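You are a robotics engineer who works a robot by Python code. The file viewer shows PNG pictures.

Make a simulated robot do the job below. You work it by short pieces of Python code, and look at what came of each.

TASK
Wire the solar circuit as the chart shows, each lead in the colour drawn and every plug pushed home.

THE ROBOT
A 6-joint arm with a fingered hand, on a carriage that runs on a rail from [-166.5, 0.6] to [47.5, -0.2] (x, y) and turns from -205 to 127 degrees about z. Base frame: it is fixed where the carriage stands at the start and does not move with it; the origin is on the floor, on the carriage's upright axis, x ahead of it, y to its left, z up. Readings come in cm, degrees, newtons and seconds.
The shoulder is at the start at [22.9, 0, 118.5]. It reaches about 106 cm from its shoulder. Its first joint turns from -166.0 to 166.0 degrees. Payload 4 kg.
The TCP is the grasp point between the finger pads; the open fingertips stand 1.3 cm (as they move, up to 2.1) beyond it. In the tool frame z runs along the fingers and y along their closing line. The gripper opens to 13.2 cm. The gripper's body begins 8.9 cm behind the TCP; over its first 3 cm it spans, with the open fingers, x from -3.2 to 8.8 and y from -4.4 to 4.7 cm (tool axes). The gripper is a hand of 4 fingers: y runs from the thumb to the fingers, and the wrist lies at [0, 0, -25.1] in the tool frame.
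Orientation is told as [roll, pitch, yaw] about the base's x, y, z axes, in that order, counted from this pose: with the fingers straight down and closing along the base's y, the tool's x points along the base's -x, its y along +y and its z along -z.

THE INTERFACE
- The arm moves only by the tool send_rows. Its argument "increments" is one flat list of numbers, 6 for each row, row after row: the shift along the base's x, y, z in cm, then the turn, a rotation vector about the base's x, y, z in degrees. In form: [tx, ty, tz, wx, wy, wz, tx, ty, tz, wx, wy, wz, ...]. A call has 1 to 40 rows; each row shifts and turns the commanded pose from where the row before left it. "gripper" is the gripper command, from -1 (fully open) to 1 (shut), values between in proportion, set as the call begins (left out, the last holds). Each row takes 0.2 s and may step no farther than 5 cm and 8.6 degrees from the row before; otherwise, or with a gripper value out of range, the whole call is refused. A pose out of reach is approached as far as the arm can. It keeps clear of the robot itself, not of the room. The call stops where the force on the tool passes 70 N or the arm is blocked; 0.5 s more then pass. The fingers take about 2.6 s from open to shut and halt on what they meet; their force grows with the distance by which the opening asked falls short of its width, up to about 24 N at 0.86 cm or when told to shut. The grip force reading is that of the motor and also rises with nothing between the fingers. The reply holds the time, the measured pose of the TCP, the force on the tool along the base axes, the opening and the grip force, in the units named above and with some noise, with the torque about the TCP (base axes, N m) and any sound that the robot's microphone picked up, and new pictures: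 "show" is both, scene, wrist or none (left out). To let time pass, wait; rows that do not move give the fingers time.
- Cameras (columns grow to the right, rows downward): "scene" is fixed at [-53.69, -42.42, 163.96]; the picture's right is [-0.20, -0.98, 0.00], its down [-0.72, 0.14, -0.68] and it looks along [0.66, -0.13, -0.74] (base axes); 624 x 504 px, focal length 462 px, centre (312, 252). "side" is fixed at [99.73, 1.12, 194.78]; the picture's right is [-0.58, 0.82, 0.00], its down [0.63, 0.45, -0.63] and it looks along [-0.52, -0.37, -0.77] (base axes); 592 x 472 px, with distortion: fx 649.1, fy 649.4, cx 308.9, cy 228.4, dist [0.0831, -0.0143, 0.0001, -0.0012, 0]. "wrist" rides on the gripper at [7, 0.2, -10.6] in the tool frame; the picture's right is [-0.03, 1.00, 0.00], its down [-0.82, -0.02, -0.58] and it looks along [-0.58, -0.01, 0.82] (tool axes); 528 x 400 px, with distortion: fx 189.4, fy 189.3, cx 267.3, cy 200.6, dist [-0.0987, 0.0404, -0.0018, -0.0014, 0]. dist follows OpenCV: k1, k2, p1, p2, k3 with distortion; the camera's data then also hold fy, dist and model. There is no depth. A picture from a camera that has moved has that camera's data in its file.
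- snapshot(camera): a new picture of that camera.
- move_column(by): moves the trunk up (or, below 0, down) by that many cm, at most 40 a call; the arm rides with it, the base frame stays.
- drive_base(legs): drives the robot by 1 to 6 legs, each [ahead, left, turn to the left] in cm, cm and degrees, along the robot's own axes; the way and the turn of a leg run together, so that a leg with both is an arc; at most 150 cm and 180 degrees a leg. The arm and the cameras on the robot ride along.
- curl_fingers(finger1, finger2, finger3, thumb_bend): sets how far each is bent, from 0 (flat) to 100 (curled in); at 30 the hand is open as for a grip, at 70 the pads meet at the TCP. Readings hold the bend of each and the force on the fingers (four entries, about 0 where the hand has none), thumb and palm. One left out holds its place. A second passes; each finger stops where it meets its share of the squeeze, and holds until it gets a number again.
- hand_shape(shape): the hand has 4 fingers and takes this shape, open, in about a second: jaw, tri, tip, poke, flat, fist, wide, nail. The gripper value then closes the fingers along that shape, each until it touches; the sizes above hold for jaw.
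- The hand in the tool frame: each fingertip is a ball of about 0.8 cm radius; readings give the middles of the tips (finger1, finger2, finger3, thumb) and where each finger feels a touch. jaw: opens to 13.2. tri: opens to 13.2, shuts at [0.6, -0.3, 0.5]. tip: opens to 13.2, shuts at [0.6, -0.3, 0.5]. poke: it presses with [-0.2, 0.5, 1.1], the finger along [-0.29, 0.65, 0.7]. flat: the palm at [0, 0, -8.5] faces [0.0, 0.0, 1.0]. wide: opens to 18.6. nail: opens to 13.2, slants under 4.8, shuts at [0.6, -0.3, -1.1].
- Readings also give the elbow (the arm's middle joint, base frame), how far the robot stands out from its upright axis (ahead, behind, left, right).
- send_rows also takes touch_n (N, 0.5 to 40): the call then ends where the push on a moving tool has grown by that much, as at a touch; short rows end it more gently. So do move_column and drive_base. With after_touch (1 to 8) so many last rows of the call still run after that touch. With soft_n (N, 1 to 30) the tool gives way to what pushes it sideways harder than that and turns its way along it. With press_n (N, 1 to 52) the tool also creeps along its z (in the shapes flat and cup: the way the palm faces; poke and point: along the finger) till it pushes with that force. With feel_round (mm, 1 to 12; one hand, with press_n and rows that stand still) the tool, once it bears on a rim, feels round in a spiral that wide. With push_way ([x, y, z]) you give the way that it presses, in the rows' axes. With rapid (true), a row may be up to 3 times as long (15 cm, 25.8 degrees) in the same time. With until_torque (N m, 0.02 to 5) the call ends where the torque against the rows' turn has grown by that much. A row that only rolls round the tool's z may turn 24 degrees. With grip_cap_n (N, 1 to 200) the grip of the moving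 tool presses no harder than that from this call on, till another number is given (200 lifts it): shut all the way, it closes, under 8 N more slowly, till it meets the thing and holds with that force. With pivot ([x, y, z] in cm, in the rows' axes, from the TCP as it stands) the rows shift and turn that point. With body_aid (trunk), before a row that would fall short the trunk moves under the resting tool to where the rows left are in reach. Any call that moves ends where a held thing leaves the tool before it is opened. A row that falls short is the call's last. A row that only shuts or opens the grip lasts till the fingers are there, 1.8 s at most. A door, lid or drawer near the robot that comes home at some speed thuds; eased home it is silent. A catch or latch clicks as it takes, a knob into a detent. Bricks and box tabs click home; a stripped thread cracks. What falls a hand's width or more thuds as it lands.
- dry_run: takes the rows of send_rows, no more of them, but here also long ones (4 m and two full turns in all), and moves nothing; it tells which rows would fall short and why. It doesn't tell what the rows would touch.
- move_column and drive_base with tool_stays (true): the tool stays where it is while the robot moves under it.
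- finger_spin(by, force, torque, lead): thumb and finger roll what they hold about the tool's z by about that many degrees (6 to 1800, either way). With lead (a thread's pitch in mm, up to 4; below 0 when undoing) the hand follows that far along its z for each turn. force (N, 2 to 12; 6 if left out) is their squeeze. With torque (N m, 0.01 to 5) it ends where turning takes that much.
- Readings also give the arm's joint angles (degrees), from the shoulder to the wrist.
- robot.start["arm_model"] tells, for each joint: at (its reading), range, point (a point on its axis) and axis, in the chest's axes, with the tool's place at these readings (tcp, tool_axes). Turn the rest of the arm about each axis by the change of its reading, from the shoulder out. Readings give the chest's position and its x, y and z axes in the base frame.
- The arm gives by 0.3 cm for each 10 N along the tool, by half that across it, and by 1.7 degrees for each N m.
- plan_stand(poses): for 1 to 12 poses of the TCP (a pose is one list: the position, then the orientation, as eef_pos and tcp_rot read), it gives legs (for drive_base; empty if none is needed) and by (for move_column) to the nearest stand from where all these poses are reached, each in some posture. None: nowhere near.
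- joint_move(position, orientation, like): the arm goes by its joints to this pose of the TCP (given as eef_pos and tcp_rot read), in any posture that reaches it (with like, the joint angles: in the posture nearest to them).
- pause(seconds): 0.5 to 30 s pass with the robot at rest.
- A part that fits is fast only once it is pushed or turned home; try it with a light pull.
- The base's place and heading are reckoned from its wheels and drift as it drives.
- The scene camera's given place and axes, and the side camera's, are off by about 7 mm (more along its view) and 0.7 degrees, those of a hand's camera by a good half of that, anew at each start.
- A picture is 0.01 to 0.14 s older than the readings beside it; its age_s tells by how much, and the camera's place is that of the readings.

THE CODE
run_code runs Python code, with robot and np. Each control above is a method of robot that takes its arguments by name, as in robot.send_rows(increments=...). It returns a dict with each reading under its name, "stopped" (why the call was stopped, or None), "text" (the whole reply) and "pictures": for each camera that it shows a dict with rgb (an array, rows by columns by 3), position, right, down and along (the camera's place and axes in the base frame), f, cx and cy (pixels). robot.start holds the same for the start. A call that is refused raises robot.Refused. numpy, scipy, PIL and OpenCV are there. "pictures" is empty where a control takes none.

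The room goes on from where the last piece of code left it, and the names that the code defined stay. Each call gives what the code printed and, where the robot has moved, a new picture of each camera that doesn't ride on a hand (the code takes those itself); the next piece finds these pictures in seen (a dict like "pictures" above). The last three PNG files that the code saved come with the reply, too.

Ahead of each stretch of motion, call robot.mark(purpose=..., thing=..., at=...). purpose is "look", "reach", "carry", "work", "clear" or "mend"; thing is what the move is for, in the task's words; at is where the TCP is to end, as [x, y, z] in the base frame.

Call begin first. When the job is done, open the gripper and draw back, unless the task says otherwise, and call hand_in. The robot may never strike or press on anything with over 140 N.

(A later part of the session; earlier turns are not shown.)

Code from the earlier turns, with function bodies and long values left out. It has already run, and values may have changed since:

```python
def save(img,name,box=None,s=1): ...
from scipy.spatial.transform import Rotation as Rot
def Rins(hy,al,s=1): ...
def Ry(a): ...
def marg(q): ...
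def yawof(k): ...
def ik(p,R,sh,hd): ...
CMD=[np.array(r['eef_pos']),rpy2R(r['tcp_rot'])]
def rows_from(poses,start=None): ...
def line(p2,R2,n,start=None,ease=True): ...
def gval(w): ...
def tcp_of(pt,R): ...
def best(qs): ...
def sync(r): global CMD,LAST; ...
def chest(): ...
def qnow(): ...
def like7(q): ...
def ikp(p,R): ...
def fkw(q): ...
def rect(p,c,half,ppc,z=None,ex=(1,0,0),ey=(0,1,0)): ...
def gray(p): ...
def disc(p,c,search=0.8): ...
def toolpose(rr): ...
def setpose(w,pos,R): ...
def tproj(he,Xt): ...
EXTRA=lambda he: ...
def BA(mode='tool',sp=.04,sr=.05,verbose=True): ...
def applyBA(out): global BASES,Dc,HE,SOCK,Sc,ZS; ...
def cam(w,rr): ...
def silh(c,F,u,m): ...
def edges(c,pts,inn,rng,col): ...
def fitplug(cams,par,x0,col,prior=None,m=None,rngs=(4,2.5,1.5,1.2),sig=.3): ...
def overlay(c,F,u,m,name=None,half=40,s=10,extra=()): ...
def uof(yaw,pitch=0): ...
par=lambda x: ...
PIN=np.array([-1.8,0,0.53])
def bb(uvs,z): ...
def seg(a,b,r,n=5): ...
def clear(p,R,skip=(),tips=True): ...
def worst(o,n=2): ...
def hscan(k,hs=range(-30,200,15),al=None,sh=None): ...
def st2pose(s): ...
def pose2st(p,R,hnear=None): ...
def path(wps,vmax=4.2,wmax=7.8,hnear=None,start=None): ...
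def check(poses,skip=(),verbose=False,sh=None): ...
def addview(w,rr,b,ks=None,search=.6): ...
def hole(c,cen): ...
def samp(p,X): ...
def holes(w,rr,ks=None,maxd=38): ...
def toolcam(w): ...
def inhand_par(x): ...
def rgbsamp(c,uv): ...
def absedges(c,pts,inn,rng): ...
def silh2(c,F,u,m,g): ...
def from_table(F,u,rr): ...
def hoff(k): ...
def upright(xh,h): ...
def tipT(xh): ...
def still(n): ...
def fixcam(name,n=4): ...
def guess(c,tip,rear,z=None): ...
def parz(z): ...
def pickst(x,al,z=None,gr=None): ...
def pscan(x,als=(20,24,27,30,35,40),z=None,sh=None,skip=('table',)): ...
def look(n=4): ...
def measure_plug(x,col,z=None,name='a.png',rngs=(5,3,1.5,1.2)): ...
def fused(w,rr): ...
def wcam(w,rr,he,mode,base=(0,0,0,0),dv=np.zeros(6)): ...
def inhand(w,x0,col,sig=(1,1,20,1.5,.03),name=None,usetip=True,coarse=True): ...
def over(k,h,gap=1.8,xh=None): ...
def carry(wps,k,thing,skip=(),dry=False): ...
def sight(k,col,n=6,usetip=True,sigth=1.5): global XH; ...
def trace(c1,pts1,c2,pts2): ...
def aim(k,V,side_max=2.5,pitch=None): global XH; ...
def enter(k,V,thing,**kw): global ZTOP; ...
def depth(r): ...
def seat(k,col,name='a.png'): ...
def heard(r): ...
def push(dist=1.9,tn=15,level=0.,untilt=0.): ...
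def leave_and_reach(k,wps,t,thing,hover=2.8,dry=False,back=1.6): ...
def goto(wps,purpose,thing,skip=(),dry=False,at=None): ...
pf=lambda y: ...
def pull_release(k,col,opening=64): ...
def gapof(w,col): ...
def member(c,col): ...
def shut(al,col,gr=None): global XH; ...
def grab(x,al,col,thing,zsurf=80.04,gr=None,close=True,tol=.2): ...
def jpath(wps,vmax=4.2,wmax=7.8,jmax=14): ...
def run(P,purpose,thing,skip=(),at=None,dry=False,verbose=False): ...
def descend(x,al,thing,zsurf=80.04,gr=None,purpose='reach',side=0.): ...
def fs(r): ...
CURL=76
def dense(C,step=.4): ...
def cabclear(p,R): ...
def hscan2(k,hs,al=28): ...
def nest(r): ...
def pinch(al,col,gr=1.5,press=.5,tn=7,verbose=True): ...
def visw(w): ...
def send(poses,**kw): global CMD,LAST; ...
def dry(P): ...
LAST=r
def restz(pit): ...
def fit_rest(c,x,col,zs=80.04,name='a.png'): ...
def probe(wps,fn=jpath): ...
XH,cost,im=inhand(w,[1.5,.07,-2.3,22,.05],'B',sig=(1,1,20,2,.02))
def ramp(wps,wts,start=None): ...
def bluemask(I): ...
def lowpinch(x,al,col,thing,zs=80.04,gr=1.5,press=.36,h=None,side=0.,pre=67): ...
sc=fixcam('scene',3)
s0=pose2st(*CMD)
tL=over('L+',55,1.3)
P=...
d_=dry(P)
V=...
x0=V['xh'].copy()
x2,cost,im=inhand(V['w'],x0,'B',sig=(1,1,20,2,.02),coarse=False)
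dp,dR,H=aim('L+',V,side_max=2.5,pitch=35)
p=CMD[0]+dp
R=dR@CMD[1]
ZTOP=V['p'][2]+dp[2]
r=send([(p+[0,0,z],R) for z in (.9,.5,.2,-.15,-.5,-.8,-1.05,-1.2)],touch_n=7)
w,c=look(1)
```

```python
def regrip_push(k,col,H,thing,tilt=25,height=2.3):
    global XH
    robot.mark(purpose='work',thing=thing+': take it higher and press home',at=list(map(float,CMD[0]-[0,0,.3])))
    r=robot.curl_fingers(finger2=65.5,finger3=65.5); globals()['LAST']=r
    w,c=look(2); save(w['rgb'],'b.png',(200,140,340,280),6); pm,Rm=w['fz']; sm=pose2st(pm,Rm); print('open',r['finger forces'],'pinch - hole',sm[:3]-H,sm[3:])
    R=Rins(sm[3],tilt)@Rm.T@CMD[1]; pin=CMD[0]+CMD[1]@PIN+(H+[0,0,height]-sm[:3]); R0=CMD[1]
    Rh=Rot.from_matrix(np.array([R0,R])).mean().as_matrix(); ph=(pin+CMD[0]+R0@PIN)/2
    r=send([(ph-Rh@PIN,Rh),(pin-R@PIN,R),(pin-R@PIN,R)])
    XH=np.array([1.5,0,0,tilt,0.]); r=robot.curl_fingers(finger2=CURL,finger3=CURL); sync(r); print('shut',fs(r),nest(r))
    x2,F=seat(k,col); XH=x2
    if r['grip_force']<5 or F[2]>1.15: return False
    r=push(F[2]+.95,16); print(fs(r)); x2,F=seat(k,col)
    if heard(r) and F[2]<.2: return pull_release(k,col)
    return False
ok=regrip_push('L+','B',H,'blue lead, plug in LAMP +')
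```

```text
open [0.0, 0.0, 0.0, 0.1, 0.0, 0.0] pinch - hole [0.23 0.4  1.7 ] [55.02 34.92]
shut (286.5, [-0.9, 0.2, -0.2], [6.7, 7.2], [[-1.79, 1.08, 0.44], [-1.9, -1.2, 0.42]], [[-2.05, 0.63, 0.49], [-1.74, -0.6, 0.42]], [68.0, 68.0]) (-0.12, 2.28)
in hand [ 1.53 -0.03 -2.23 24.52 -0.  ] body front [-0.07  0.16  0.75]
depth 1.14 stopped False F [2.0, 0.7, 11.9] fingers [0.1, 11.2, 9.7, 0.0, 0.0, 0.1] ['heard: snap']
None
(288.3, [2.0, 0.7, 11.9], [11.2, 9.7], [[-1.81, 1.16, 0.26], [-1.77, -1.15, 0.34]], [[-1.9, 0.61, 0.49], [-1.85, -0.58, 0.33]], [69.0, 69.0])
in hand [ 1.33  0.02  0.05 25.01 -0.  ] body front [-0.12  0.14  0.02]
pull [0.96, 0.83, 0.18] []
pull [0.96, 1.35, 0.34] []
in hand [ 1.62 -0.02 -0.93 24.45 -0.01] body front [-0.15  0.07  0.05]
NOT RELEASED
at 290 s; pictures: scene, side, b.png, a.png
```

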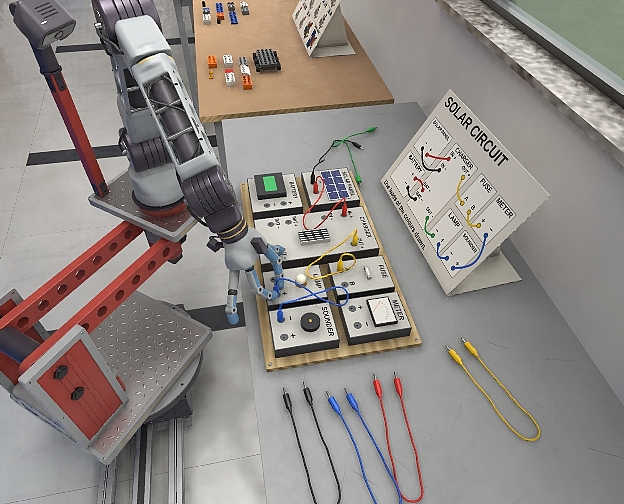

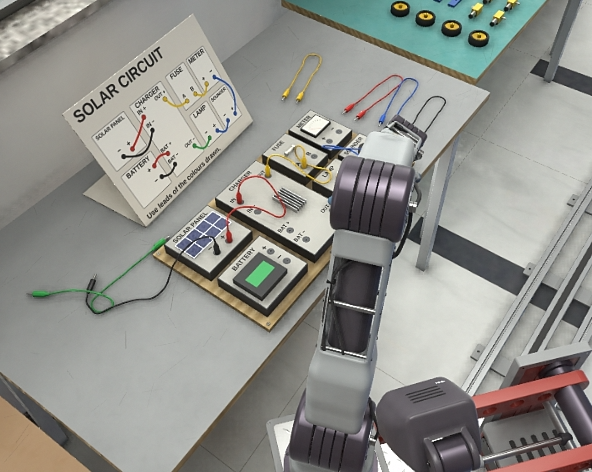

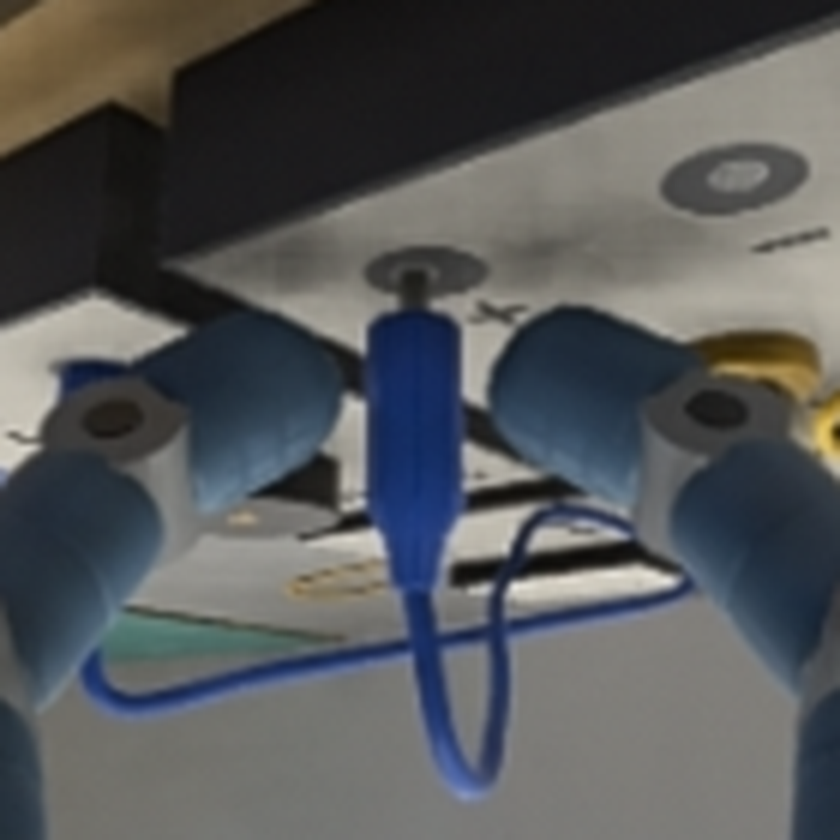

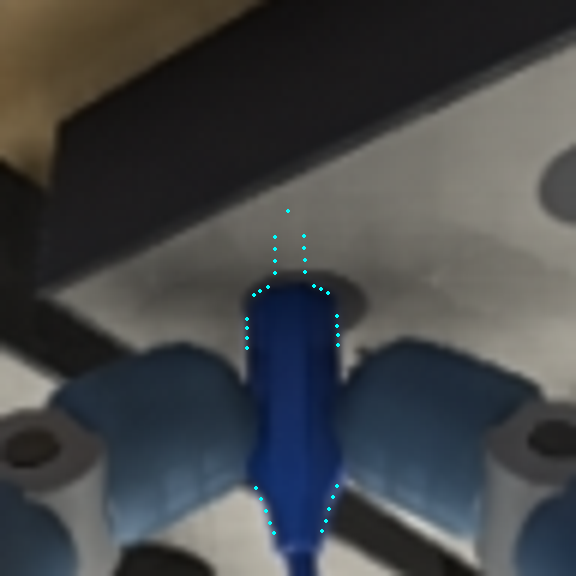

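```python
def reseat(k,col,thing):
    global XH,V,ZTOP
    robot.mark(purpose='work',thing=thing+': lift clear and press home again',at=list(map(float,CMD[0]+[0,0,2.1])))
    p0,R=CMD[0].copy(),CMD[1].copy(); f=LAST.get('mean force') or [0,0,0]
    r=send([(p0+[f[0]*.02,f[1]*.02,z],R) for z in (.2,.45,.9,1.5,2.1,2.1)],touch_n=5); print('lift',r['stopped'],fs(r),heard(r))
    if r['stopped']: return None
    V=sight(k,col,n=2); dp,dR,H=aim(k,V); print(dp)
    if np.hypot(*dp[:2])>.2: dp[:2]*=.5
    ZTOP=V['p'][2]+dp[2]; p0=CMD[0]+dp; R=CMD[1].copy()
    r=send([(p0+[0,0,z],R) for z in (.3,0,-.35,-.7,-1,-1.3,-1.6,-1.85,-2.1,-2.35,-2.58,-2.58)],touch_n=17); depth(r); print(fs(r)); x2,F=seat(k,col)
    if heard(r) and F[2]<.2: return pull_release(k,col)
    return False
XH=np.array([1.6,-.02,-.9,24.5,-.05]); ok=reseat('L+','B','blue plug in LAMP +')
```

```text
lift stopped in row 6: the force on the tool changed by as much as was asked; the commanded pose now lies on the row's line, as far along as the tool got (292.0, [-0.9, 0.5, 2.6], [6.0, 6.5], [[-1.81, 0.74, 0.25], [-1.81, -0.78, 0.26]], [[-1.57, 0.43, 0.79], [-1.56, -0.52, 0.81]], [71.0, 71.0]) []
at 292 s; pictures: scene, side
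```

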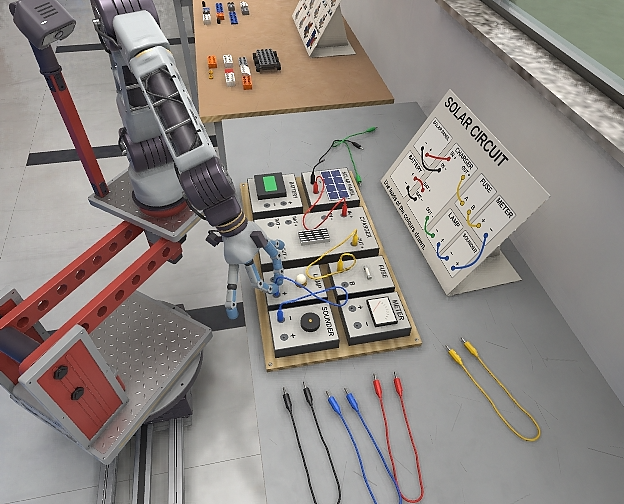

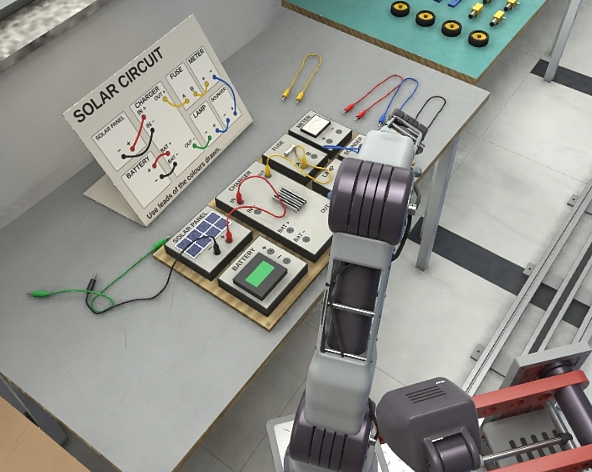

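```python
w,c=look(4); save(w['rgb'],'b.png',(200,130,340,270),6); pm,Rm=w['fz']; print(pose2st(pm,Rm)[:3]-H)
XH=np.array([3.0,0,0,25,0.]); x2,F=seat('L+','B')
```

```text
[ 0.04 -0.03  3.34]
in hand [ 2.93 -0.24  4.44 24.96 -0.  ] body front [-0.11  0.05  0.45]
at 292 s; pictures: b.png, a.png
```

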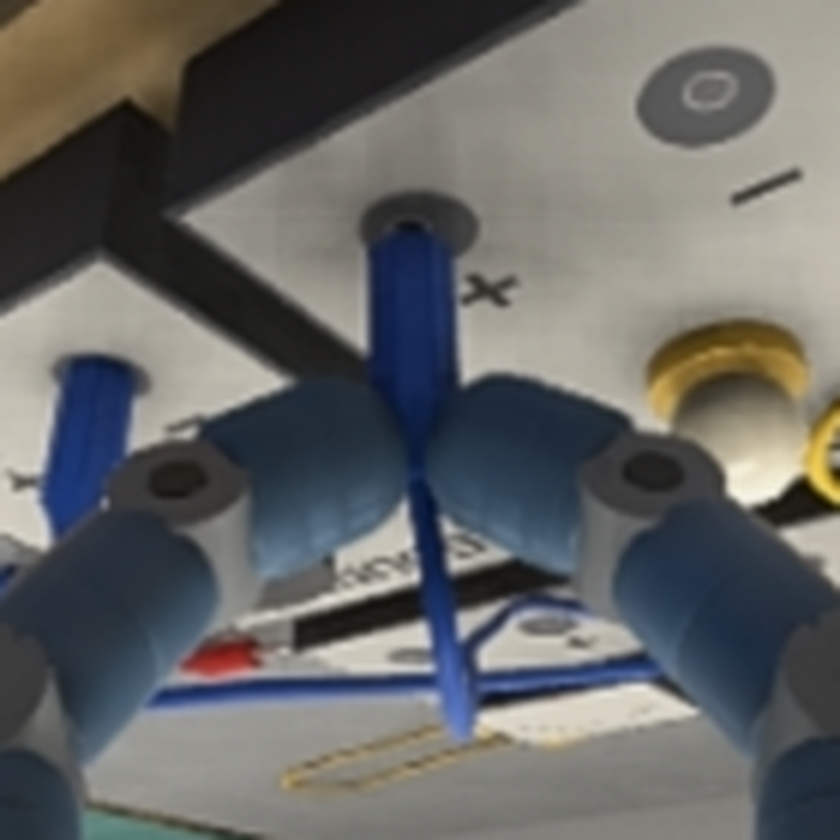

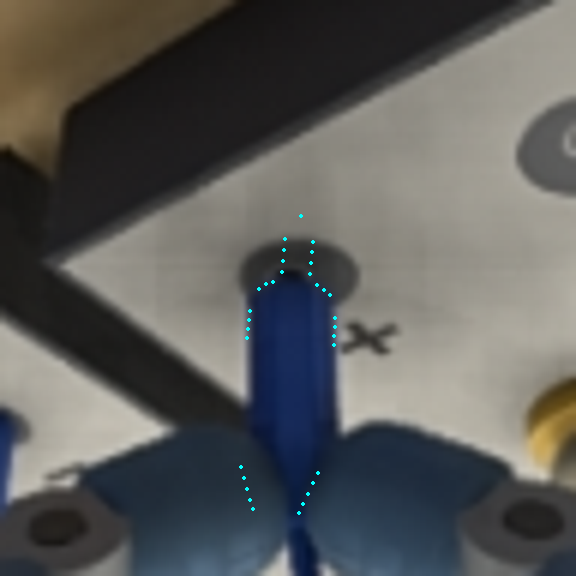

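```python
robot.mark(purpose='work',thing='blue plug in LAMP +: take it again to lift it clear',at=list(map(float,CMD[0]-[0,0,1.6])))
c0=[CMD[0].copy(),CMD[1].copy()]; r=robot.curl_fingers(finger2=65.5,finger3=65.5); LAST=r
w,c=look(2); pm,Rm=w['fz']; sm=pose2st(pm,Rm); d=H+[0,0,1.68]-sm[:3]; print(d)
r=send([(c0[0]+d*f,c0[1]) for f in (.5,1,1)]); XH=np.array([1.25,0,0,25,0.]); r=sync(robot.curl_fingers(finger2=CURL,finger3=CURL)); print(fs(r),nest(r)); XH,F=seat('L+','B')
robot.mark(purpose='work',thing='blue plug in LAMP +: lift clear',at=list(map(float,CMD[0]+[0,0,1.9])))
p0,R=CMD[0].copy(),CMD[1].copy()
r=send([(p0+[0,0,z],R) for z in (.3,.7,1.2,1.8,1.8)]); print('lift',r['stopped'],fs(r),heard(r)); V=sight('L+','B',n=2)
```

```text
[-0.16  0.1  -1.46]
(294.8, [-1.1, 0.0, -0.9], [7.6, 7.4], [[-1.74, 1.17, 0.25], [-1.86, -1.03, 0.33]], [[-1.82, 0.65, 0.32], [-1.75, -0.55, 0.37]], [69.0, 69.0]) (-0.02, 2.2)
in hand [ 1.28  0.    0.65 24.5  -0.01] body front [-0.1   0.15  0.54]
lift None (296.0, [0.6, -0.8, -0.7], [7.5, 7.5], [[-1.74, 1.17, 0.25], [-1.86, -1.03, 0.33]], [[-1.83, 0.55, 0.28], [-1.82, -0.48, 0.26]], [69.0, 69.0]) ['heard: pop']
in hand [ 1.28  0.    0.65 24.5  -0.01] -> [ 1.27  0.01  0.71 25.87 -0.02] 6.2 disc (array([0.1 , 0.08, 0.  ]), 0.013, 0.818)
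hole [-0.1  0.1  0. ] 0.79 before [[-0.06, 0.13, 0.96, 33.24], [-0.08, 0.12, 0.96, 30.61], [-0.08, 0.1, 0.84, 15.94], [-0.1, 0.1, 0.84, 15.84]]
at 296 s; pictures: scene, side, a.png, b.png
```

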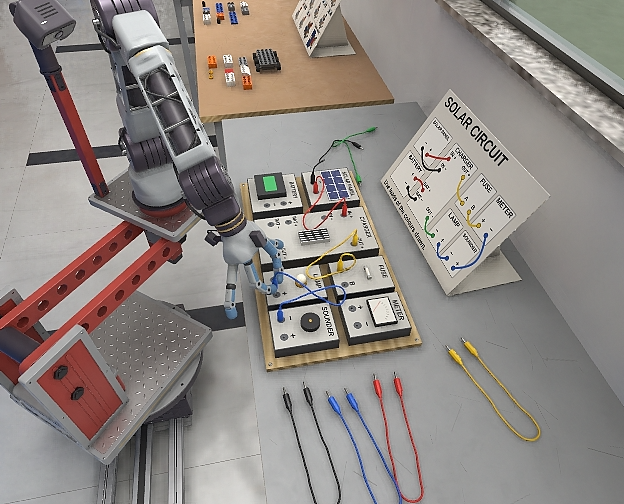

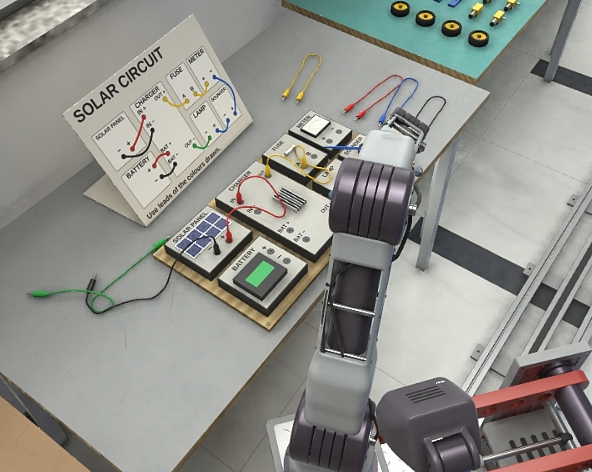

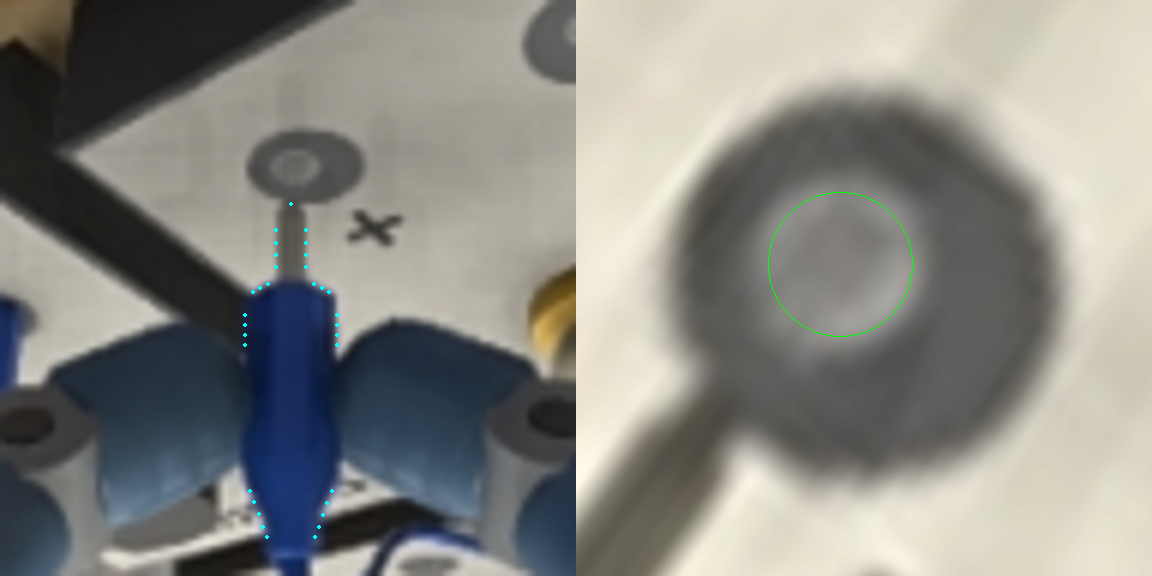

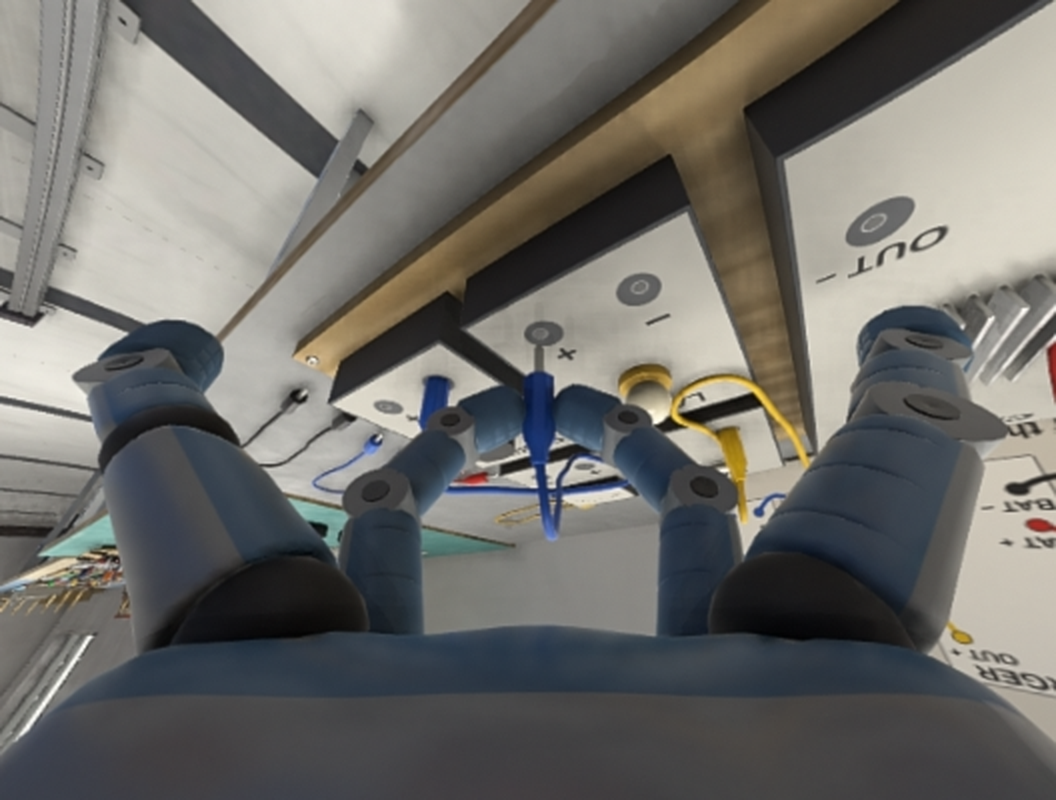

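```python
def press_home(k,col,V,thing,depth_=2.62,tn=18,**kw):
    global ZTOP
    dp,dR,H=aim(k,V,**kw); print('shift',dp); ZTOP=V['p'][2]+dp[2]; p0=CMD[0]+dp; R=dR@CMD[1]
    robot.mark(purpose='work',thing=thing,at=list(map(float,V['p']+dp-[0,0,1.6])))
    r=send([(p0+[0,0,z],R) for z in (.35,0,-.35,-.7,-1,-1.3,-1.6,-1.85,-2.1,-2.35,-depth_,-depth_)],touch_n=tn); depth(r); print(fs(r)); x2,F=seat(k,col)
    if heard(r) and F[2]<.2: return pull_release(k,col)
    return False
ok=press_home('L+','B',V,'blue lead, plug into LAMP +')
```

```text
shift [ 0.09 -0.05 -0.76]
depth 1.95 stopped False F [0.3, -1.3, 14.7] fingers [0.2, 11.6, 11.1, 0.0, 0.0, 0.0] ['heard: snap']
(298.8, [0.3, -1.3, 14.7], [11.6, 11.1], [[-1.89, 1.03, 0.2], [-1.83, -1.17, 0.21]], [[-1.83, 0.59, 0.21], [-1.76, -0.48, 0.29]], [69.0, 70.0])
in hand [ 1.    0.01  0.99 25.87 -0.02] body front [-0.12  0.08 -0.1 ]
pull [-2.18, -0.18, 0.63] []
pull [-1.14, 0.49, -3.88] []
in hand [ 1.31 -0.06  0.38 25.86 -0.02] body front [-0.09  0.12 -0.02]
released [0.0, 0.0, 0.0, 0.0, 0.0, 0.0]
at 302 s; pictures: scene, side, a.png
```

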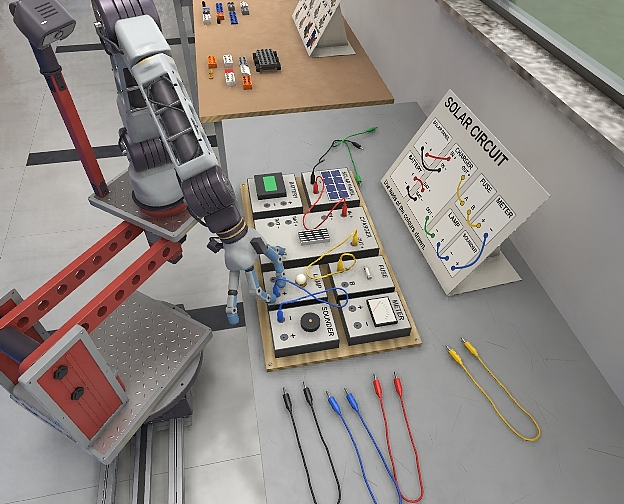

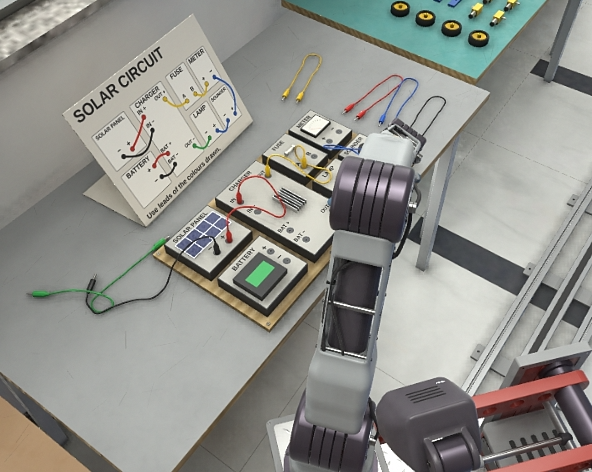

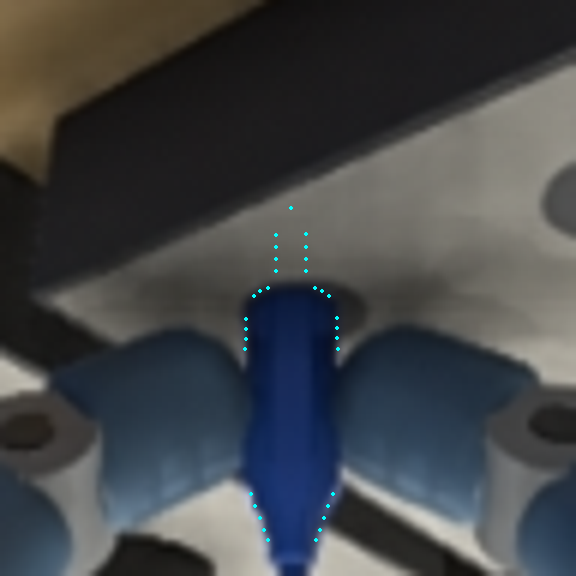

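```python
sc=fixcam('scene',8); sd=fixcam('side',8); save(sd['rgb'],'a.png',(15,225,205,335),6); save(sc['rgb'],'b.png',(300,115,390,195),11)
y0=np.array([71.2,-89.1,80.62,-58,-7.]); yG,s=fitplug([sc,sd],pf,y0,'G',rngs=(3,2,1.5,1.2)); print(yG,s.cost)
xG1,s=fitplug([sd],par,y0[[0,1,3]],'G',rngs=(3,2,1.5,1.2)); print(xG1,s.cost)
pscan(xG1,(20,24,30,35))
hscan2('L-',(20,30,45,55,65),24); hscan2('O-',(0,20,30,45,55,65,75),24)
```

```text
[ 71.15 -89.17  80.51 -59.83  -5.44] 20.60339406751819
[ 71.19 -89.13 -56.63] 10.031357282891646
20 [[56, 32, 119, 128, 49, -66], [56, 32, 119, -52, -49, 114]] [('modules', 4.8), ('solar', 5.7), ('board', 5.7)]
24 [[56, 31, 117, 125, 44, -62], [56, 31, 117, -55, -44, 118]] [('modules', 6.2), ('solar', 7.0), ('board', 7.3)]
30 [[55, 30, 115, 117, 36, -53], [55, 30, 115, -63, -36, 127]] [('modules', 8.4), ('solar', 9.1), ('board', 9.7)]
35 [[54, 29, 113, 107, 31, -43], [54, 29, 113, -73, -31, 137]] [('modules', 10.2), ('solar', 10.9), ('board', 11.6)]
L- 20 (array([109,  14, 115,  -9,  28, -72]), 32) [('sink', 1.0), ('lamp', 2.1)] {'red S+': (5.8, [1.8, 10.1, -1.3])}
L- 30 (array([112,  13, 116,   2,  27, -93]), 31) [('sink', 0.2), ('plug L+', 2.2)] {'red S+': (5.6, [1.8, 10.1, -1.3])}
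L- 45 (array([ 116,   14,  114,   17,   30, -124]), 33) [('plug L+', 1.8), ('sink', 2.3)] {'red S+': (6.4, [1.8, 10.1, -1.3])}
L- 55 (array([ 118,   15,  113,   24,   34, -141]), 31) [('plug L+', 1.4), ('lamp', 3.4)] {'red S+': (7.5, [1.8, 10.1, -1.3])}
L- 65 (array([ 120,   17,  111,   28,   39, -155]), 17) [('plug L+', 0.8), ('lamp', 3.7)] {'red S+': (9.1, [1.8, 10.1, -1.3])}
O- 0 (array([ 97,  10, 120, -29,  35, -25]), 27) [('sink', -0.5), ('lamp', 7.5)] {'red S+': (0.5, [1.8, 10.1, -1.3])}
O- 20 (array([102,   8, 123, -16,  27, -59]), 24) [('sink', 1.0), ('lamp', 8.0)] {'red S+': (-0.3, [1.8, 10.1, -1.3])}
O- 30 (array([105,   7, 124,  -5,  25, -81]), 23) [('sink', 2.3), ('lamp', 7.7)] {'red S+': (0.7, [1.8, 10.1, -1.3])}
O- 45 (array([ 109,    7,  124,   13,   26, -115]), 23) [('sink', 3.1), ('lamp', 7.3)] {'red S+': (3.3, [1.8, 10.1, -1.3])}
O- 55 (array([ 112,    8,  123,   22,   29, -134]), 24) [('sink', 3.6), ('lamp', 6.8)] {'red S+': (5.2, [1.8, 10.1, -1.3])}
O- 65 (array([ 115,   10,  121,   28,   34, -150]), 22) [('sink', 4.1), ('plug L+', 5.9)] {'red S+': (7.0, [1.8, 10.1, -1.3])}
O- 75 (array([ 117,   11,  118,   30,   39, -163]), 9) [('plug L+', 4.0), ('sink', 4.5)] {'red S+': (7.9, [-1.8, 3.4, -0.9])}
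at 302 s; pictures: a.png, b.png
```

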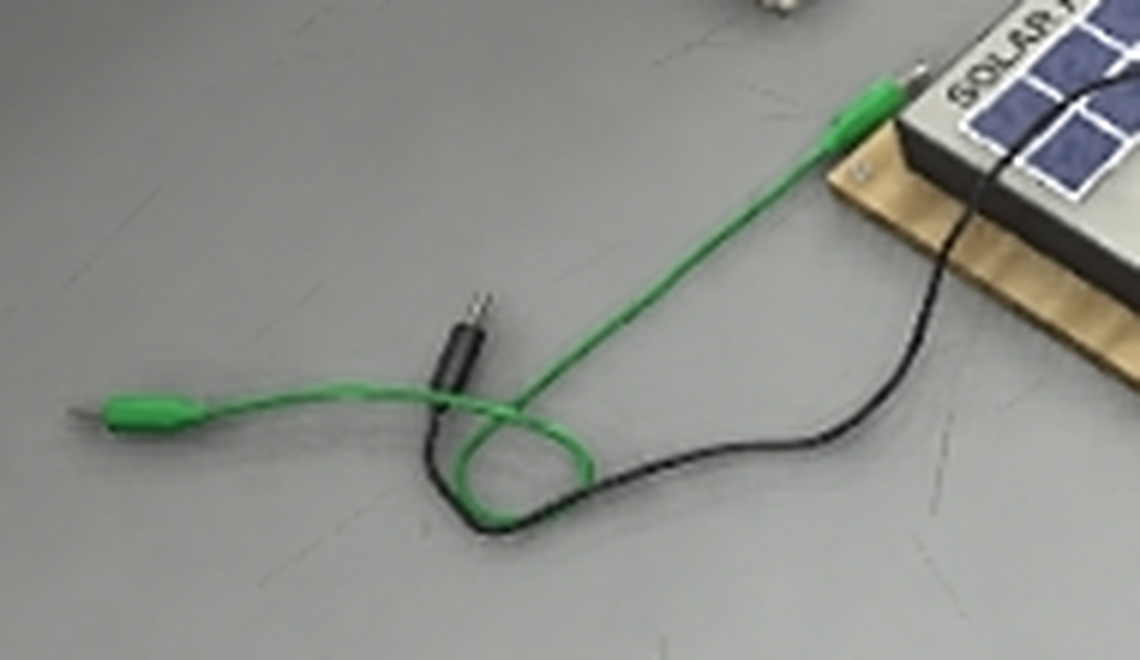

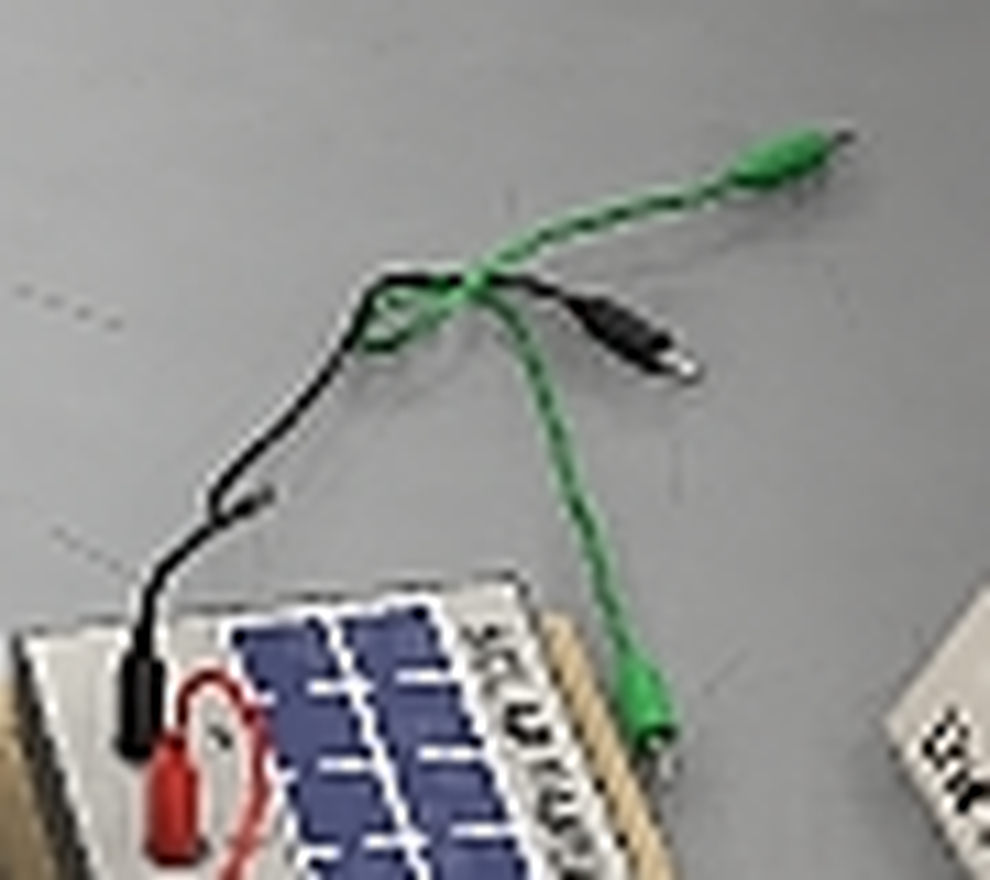

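```python
xG1=np.array([71.17,-89.15,-58.]); t=pickst(xG1,26,gr=1.4); s0=pose2st(*CMD); print(t)
P=jpath([[*(s0[:3]+uof(s0[3])*1.3+[0,0,3.2]),s0[3],s0[4]],[13,-47.5,97,48,17],[40,-62,103,0,-10],[t[0]-4,t[1]+5,t[2]+13,-52,-52],[t[0]-.3,t[1]+.4,t[2]+4.2,t[3],t[4]]],vmax=4.6,wmax=8.2)
d_=dry(P); print(d_); check(P,skip=('L+',),verbose=True)
```

```text
[ 70.43 -87.96  80.84 -58.   -64.  ]
['every row is in reach']
[  7.92 -47.3   87.68  54.76  25.84] [ 121   17  107   25   37 -143] [('modules', 2.5), ('lamp', 4.3)]
[  9.67 -47.04  91.69  55.26  23.9 ] [ 121   14  105   20   43 -138] [('modules', 6.8), ('plug N-', 7.6)]
[ 11.57 -46.84  95.45  52.27  19.5 ] [ 118   10  102   11   51 -126] [('modules', 10.6), ('sink', 10.9)]
[ 13.7  -48.12  97.26  46.05  16.11] [ 115    9  100    8   57 -114] [('sink', 12.3), ('modules', 13.1)]
[ 16.16 -50.17  98.08  39.66  12.69] [ 111    9   98    8   62 -103] [('sink', 13.6), ('modules', 14.0)]
[ 19.01 -52.27  98.9   32.9    8.51] [108   9  96   8  66 -93] [('modules', 14.1), ('plug IN+', 14.9)]
[ 22.23 -54.32  99.73  25.87   3.86] [104   9  94   8  71 -81] [('plug IN+', 14.4), ('modules', 14.7)]
[ 25.85 -56.27 100.59  18.74  -0.83] [ 99   9  93   8  76 -70] [('plug IN+', 14.7), ('plug S+', 15.4)]
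[ 29.71 -58.02 101.45  12.06  -4.92] [ 95   9  91   8  80 -58] [('plug S+', 15.6), ('plug IN+', 15.8)]
[ 33.72 -59.58 102.25   6.21  -7.94] [ 90   9  90   8  84 -47] [('plug S+', 16.0), ('plug IN+', 16.4)]
[ 37.81 -61.07 102.86   1.58  -9.67] [ 84   9  89   8  87 -37] [('plug S+', 15.7), ('plug S-', 16.6)]
[ 41.7  -63.11 102.81  -0.95 -10.29] [ 79   9  89   9  86 -29] [('plug S+', 16.0), ('plug S-', 16.0)]
[ 44.95 -66.04 101.86  -3.44 -12.13] [ 76   9  91  13  82 -25] [('plug S-', 14.4), ('plug S+', 15.2)]
[ 48.06 -69.1  100.76  -6.76 -15.3 ] [ 73  10  93  17  76 -21] [('plug S-', 13.6), ('plug S+', 15.2)]
[ 51.22 -72.16  99.7  -11.35 -19.76] [ 71  10  95  23  70 -18] [('chart', 14.1), ('plug S-', 14.2)]
[ 54.33 -75.09  98.74 -17.41 -25.4 ] [ 69  10  97  29  63 -16] [('chart', 13.1), ('modules', 16.0)]
[ 57.03 -77.53  97.92 -24.23 -31.34] [ 67  11 100  36  56 -13] [('chart', 12.5), ('modules', 16.4)]
[ 59.35 -79.52  97.12 -31.34 -37.1 ] [ 65  12 102  43  50 -12] [('chart', 12.2), ('table', 17.2)]
[ 61.36 -81.05  96.27 -38.31 -42.29] [ 63  12 104  50  45 -10] [('chart', 12.0), ('table', 16.4)]
[ 63.23 -82.14  95.32 -44.66 -46.68] [ 62  13 106  57  41  -9] [('chart', 12.0), ('table', 15.6)]
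[ 65.21 -82.79  94.32 -49.89 -50.27] [ 60  14 109  65  39  -9] [('chart', 12.5), ('table', 14.8)]
[ 67.63 -83.16  93.34 -53.3  -53.65] [ 59  15 110  74  38 -10] [('chart', 13.7), ('table', 13.7)]
[ 69.89 -84.29  91.34 -54.31 -57.95] [ 57  18 113  88  38 -19] [('table', 11.3), ('chart', 14.9)]
[ 70.72 -85.69  88.96 -54.93 -61.29] [ 56  21 114 101  38 -33] [('table', 8.9), ('plug S-', 13.7)]
[ 70.54 -86.98  86.43 -56.62 -63.38] [ 55  24 116 113  38 -46] [('table', 6.5), ('modules', 11.4)]
[ 70.13 -87.56  85.04 -58.   -64.  ] [ 55  26 117 119  38 -53] [('table', 5.2), ('modules', 10.3)]
rows 26 margin 28.0 max step 14.0 min|J5| 37.0 end [ 55  26 117 119  38 -53] [('modules', 2.5), ('lamp', 4.3), ('plug N-', 4.5)]
at 302 s; pictures: scene, side
```

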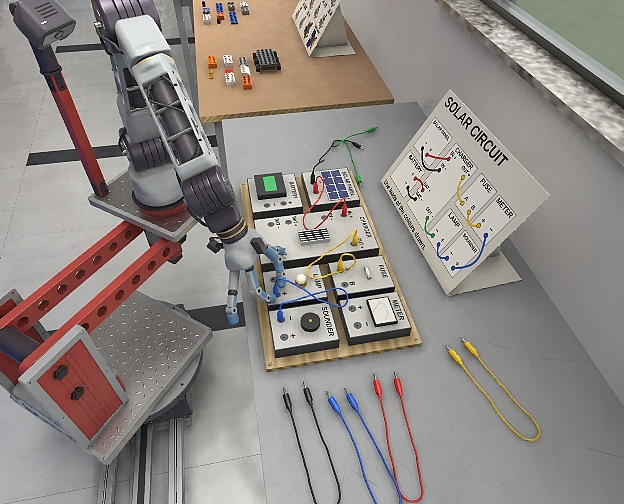

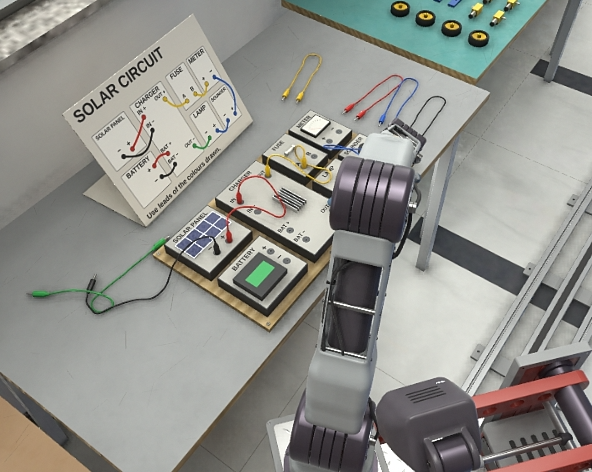

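```python
if run(P,'reach','green lead, first plug',skip=('L+',),at=st2pose(t)[0]):
    xG1=measure_plug(xG1,'G'); w,c=look(3); save(w['rgb'],'b.png',None,2); o=fit_rest(c,xG1,'G',80.04,'c.png')
```

```text
rows 26 margin 28.0 max step 14.0 min|J5| 37.0 end [ 55  26 117 119  38 -53] [('modules', 2.5), ('lamp', 4.3), ('plug N-', 4.5)]
{'time': 307.4, 'stopped': None, 'contact_force': [0.2, -0.5, 0.2], 'grip_force': 0.1, 'joint angles': [54.8, 25.5, 0.0, 116.6, 118.9, 37.8, -53.3]}
plug [ 71.21 -88.99 -60.04] cost 8.1
[(np.float64(6.7), 0, [71.22, -89.0, -60.41]), (np.float64(5.7), -4, [71.2, -88.98, -60.68]), (np.float64(6.3), -8, [71.19, -88.95, -60.67]), (np.float64(6.6), -12, [71.17, -88.93, -60.85]), (np.float64(8.4), -16, [71.14, -88.89, -60.92])]
at 307 s; pictures: scene, side, a.png, b.png, c.png
```

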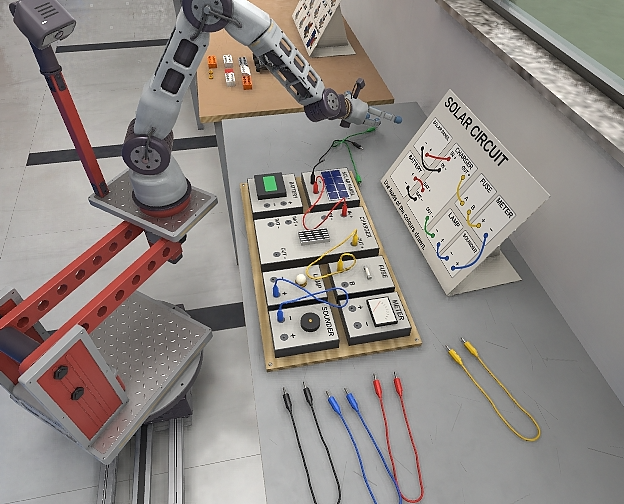

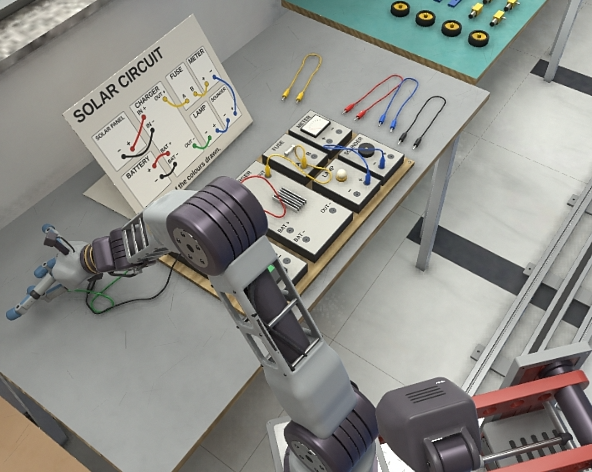

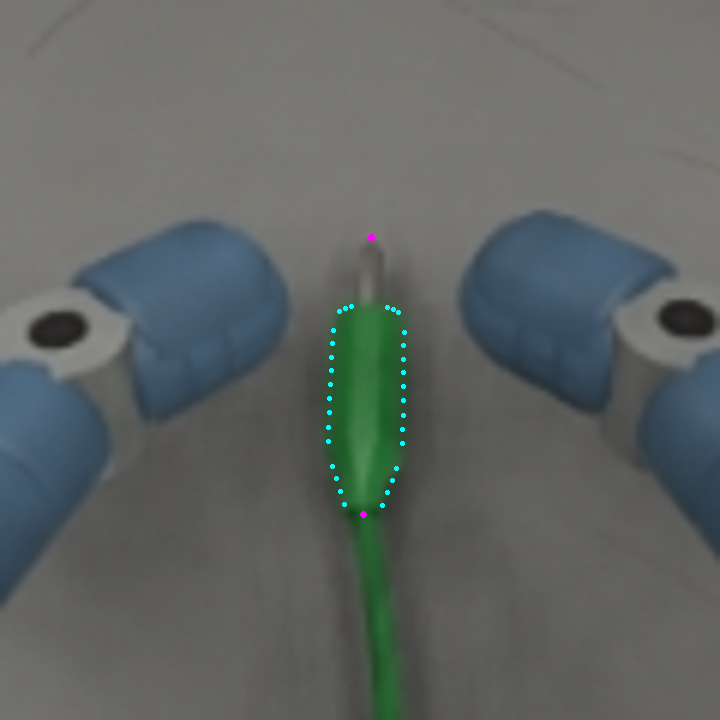

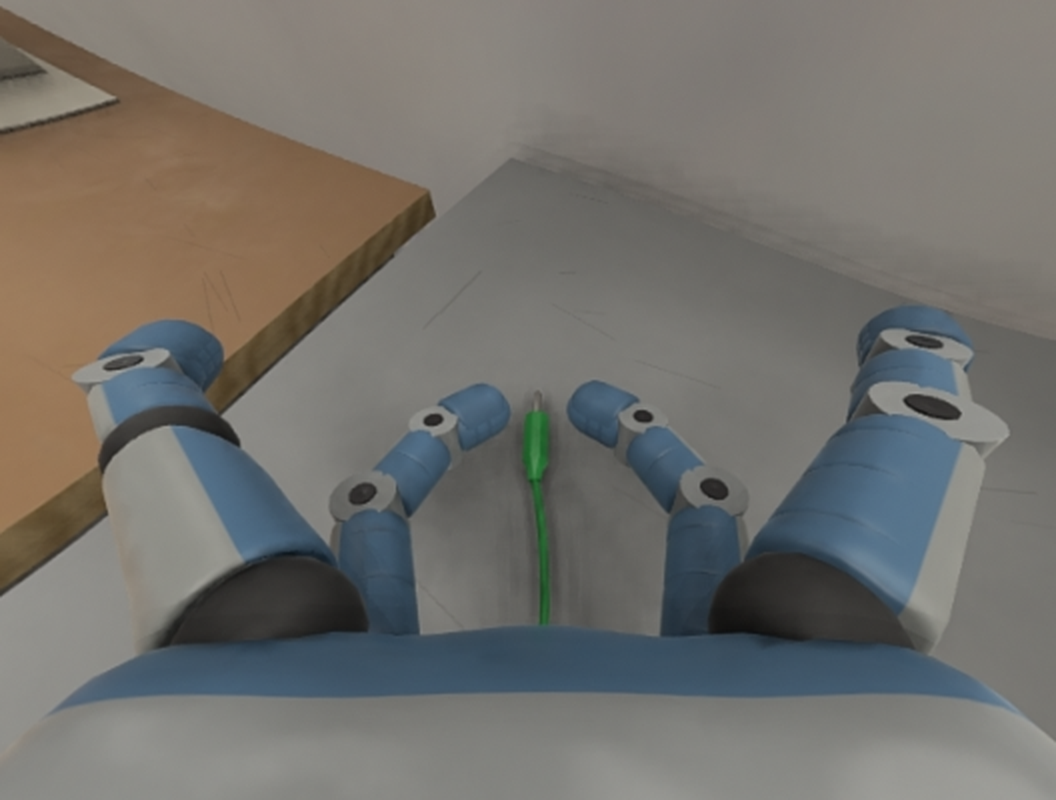

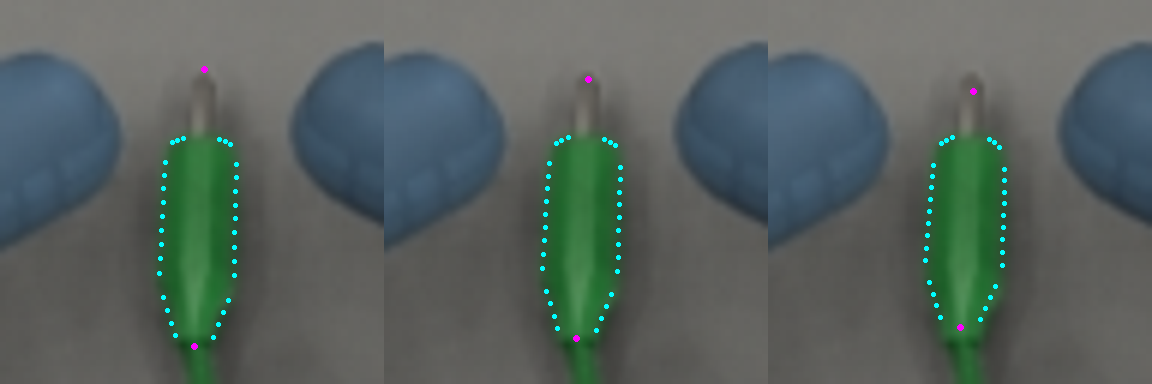

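```python
def pinch(al,col,gr=1.4,press=.27,zs=80.04,pre=67.3):
    r=send([(CMD[0]+[0,0,.08],CMD[1])]*2)
    c0=[CMD[0].copy(),CMD[1].copy()]; r=robot.curl_fingers(finger2=pre,finger3=pre); globals()['LAST']=r; print('light',fs(r))
    r=send([(c0[0]-[0,0,press*i/2],c0[1]) for i in (1,2,2,2)],touch_n=20); print('pressed',r['stopped'] is not None,r.get('mean force'),fs(r))
    ok=shut(al,col,gr); print(fs(LAST),nest(LAST)); return ok
xG1=o[1][2]; xG1[2]=-59.8; AL=20
z_=descend(xG1,AL,'green lead, first plug',80.04,1.35); print(fs(LAST))
if z_<.95: pinch(AL-4,'G',1.35)
```

```text
touch True pinch over surface 0.68 [-0.3, 0.3, 0.2] [0.0, 0.1, 0.1, 0.1, 0.0, 0.1] None
(310.5, [-0.3, 0.3, 0.2], [0.1, 0.1], [[-1.79, 1.77, 0.51], [-1.79, -1.74, 0.46]], [None, None], [65.0, 64.0])
light (312.3, [-0.1, -0.5, 0.3], [0.6, 0.3], [[-1.69, 1.39, 0.51], [-1.84, -1.4, 0.53]], [[-2.27, 0.93, 0.65], None], [67.0, 67.0])
pressed True [-0.44, 2.17, 5.5] (313.5, [-0.7, -0.2, -0.3], [1.2, 0.3], [[-1.84, 1.48, 0.6], [-1.79, -1.29, 0.4]], [[-2.27, 1.08, 1.15], [-1.8, -0.54, 0.46]], [66.0, 67.0])
[0.1, 6.2, 6.2, 0.1, 0.0, 0.0] [[-1.83, 1.03, 0.49], [-1.82, -1.14, 0.55]] [None, [-1.88, 0.63, 0.52], [-1.92, -0.66, 0.49], None]
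in hand [ 1.51 -0.06  0.61 15.92 -0.25] 6.2
(314.8, [-0.1, -0.1, 0.0], [6.2, 6.2], [[-1.83, 1.03, 0.49], [-1.82, -1.14, 0.55]], [[-1.88, 0.63, 0.52], [-1.92, -0.66, 0.49]], [68.0, 68.0]) (-0.17, 2.17)
at 315 s; pictures: scene, side, a.png
```

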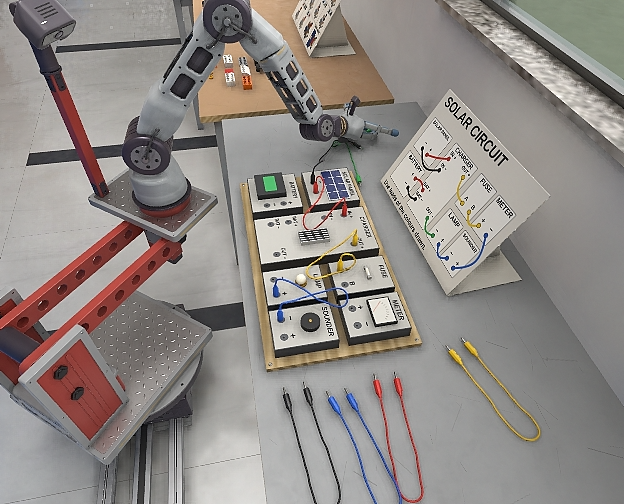

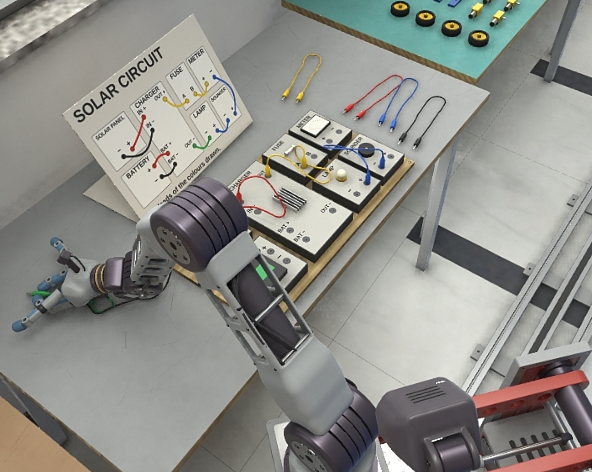

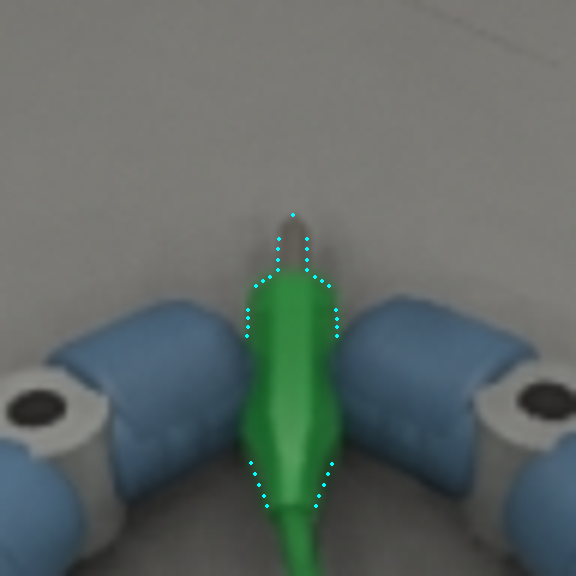

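```python
w,c=look(2); XH,cost,im=inhand(w,[1.45,-.06,.6,17,-.14],'G',sig=(1,1,20,2,.02)); print(XH,cost)
s0=pose2st(*CMD); tG=over('L-',50,1.6)
P=jpath([[s0[0]-.8,s0[1]+1,s0[2]+3.5,s0[3]+1,s0[4]+4],[65,-83.5,96,-40,-45],[60,-79.5,108,5,-15],[58.5,-74,119.5,60,3]],vmax=3.8)
d_=dry(P); print(d_)
if d_==['every row is in reach'] and run(P,'carry','green lead, plug for LAMP -',at=st2pose(tG)[0]):
    print(fs(LAST),nest(LAST)); w,c=look(1); save(w['rgb'],'a.png',(200,140,340,280),6); save(w['rgb'],'b.png',None,2)
```

```text
[ 1.46 -0.05  0.22 14.24 -0.14] 6.709585373920312
['every row is in reach']
rows 22 margin 6.0 max step 14.0 min|J5| 41.0 end [ 53  18  50  -1 109 -63] [('table', 2.7), ('modules', 7.3), ('solar', 8.1)]
{'time': 319.8, 'stopped': None, 'contact_force': [-0.1, 0.4, -0.4], 'grip_force': 5.4, 'joint angles': [52.4, 18.3, 0.0, 50.5, -1.7, 108.8, -63.2]}
(319.8, [-0.1, 0.4, -0.4], [5.8, 5.9], [[-1.83, 1.03, 0.49], [-1.82, -1.14, 0.55]], [[-1.75, 0.56, 0.56], [-1.7, -0.55, 0.49]], [68.0, 68.0]) (0.2, 2.17)
at 321 s; pictures: scene, side, a.png, b.png
```

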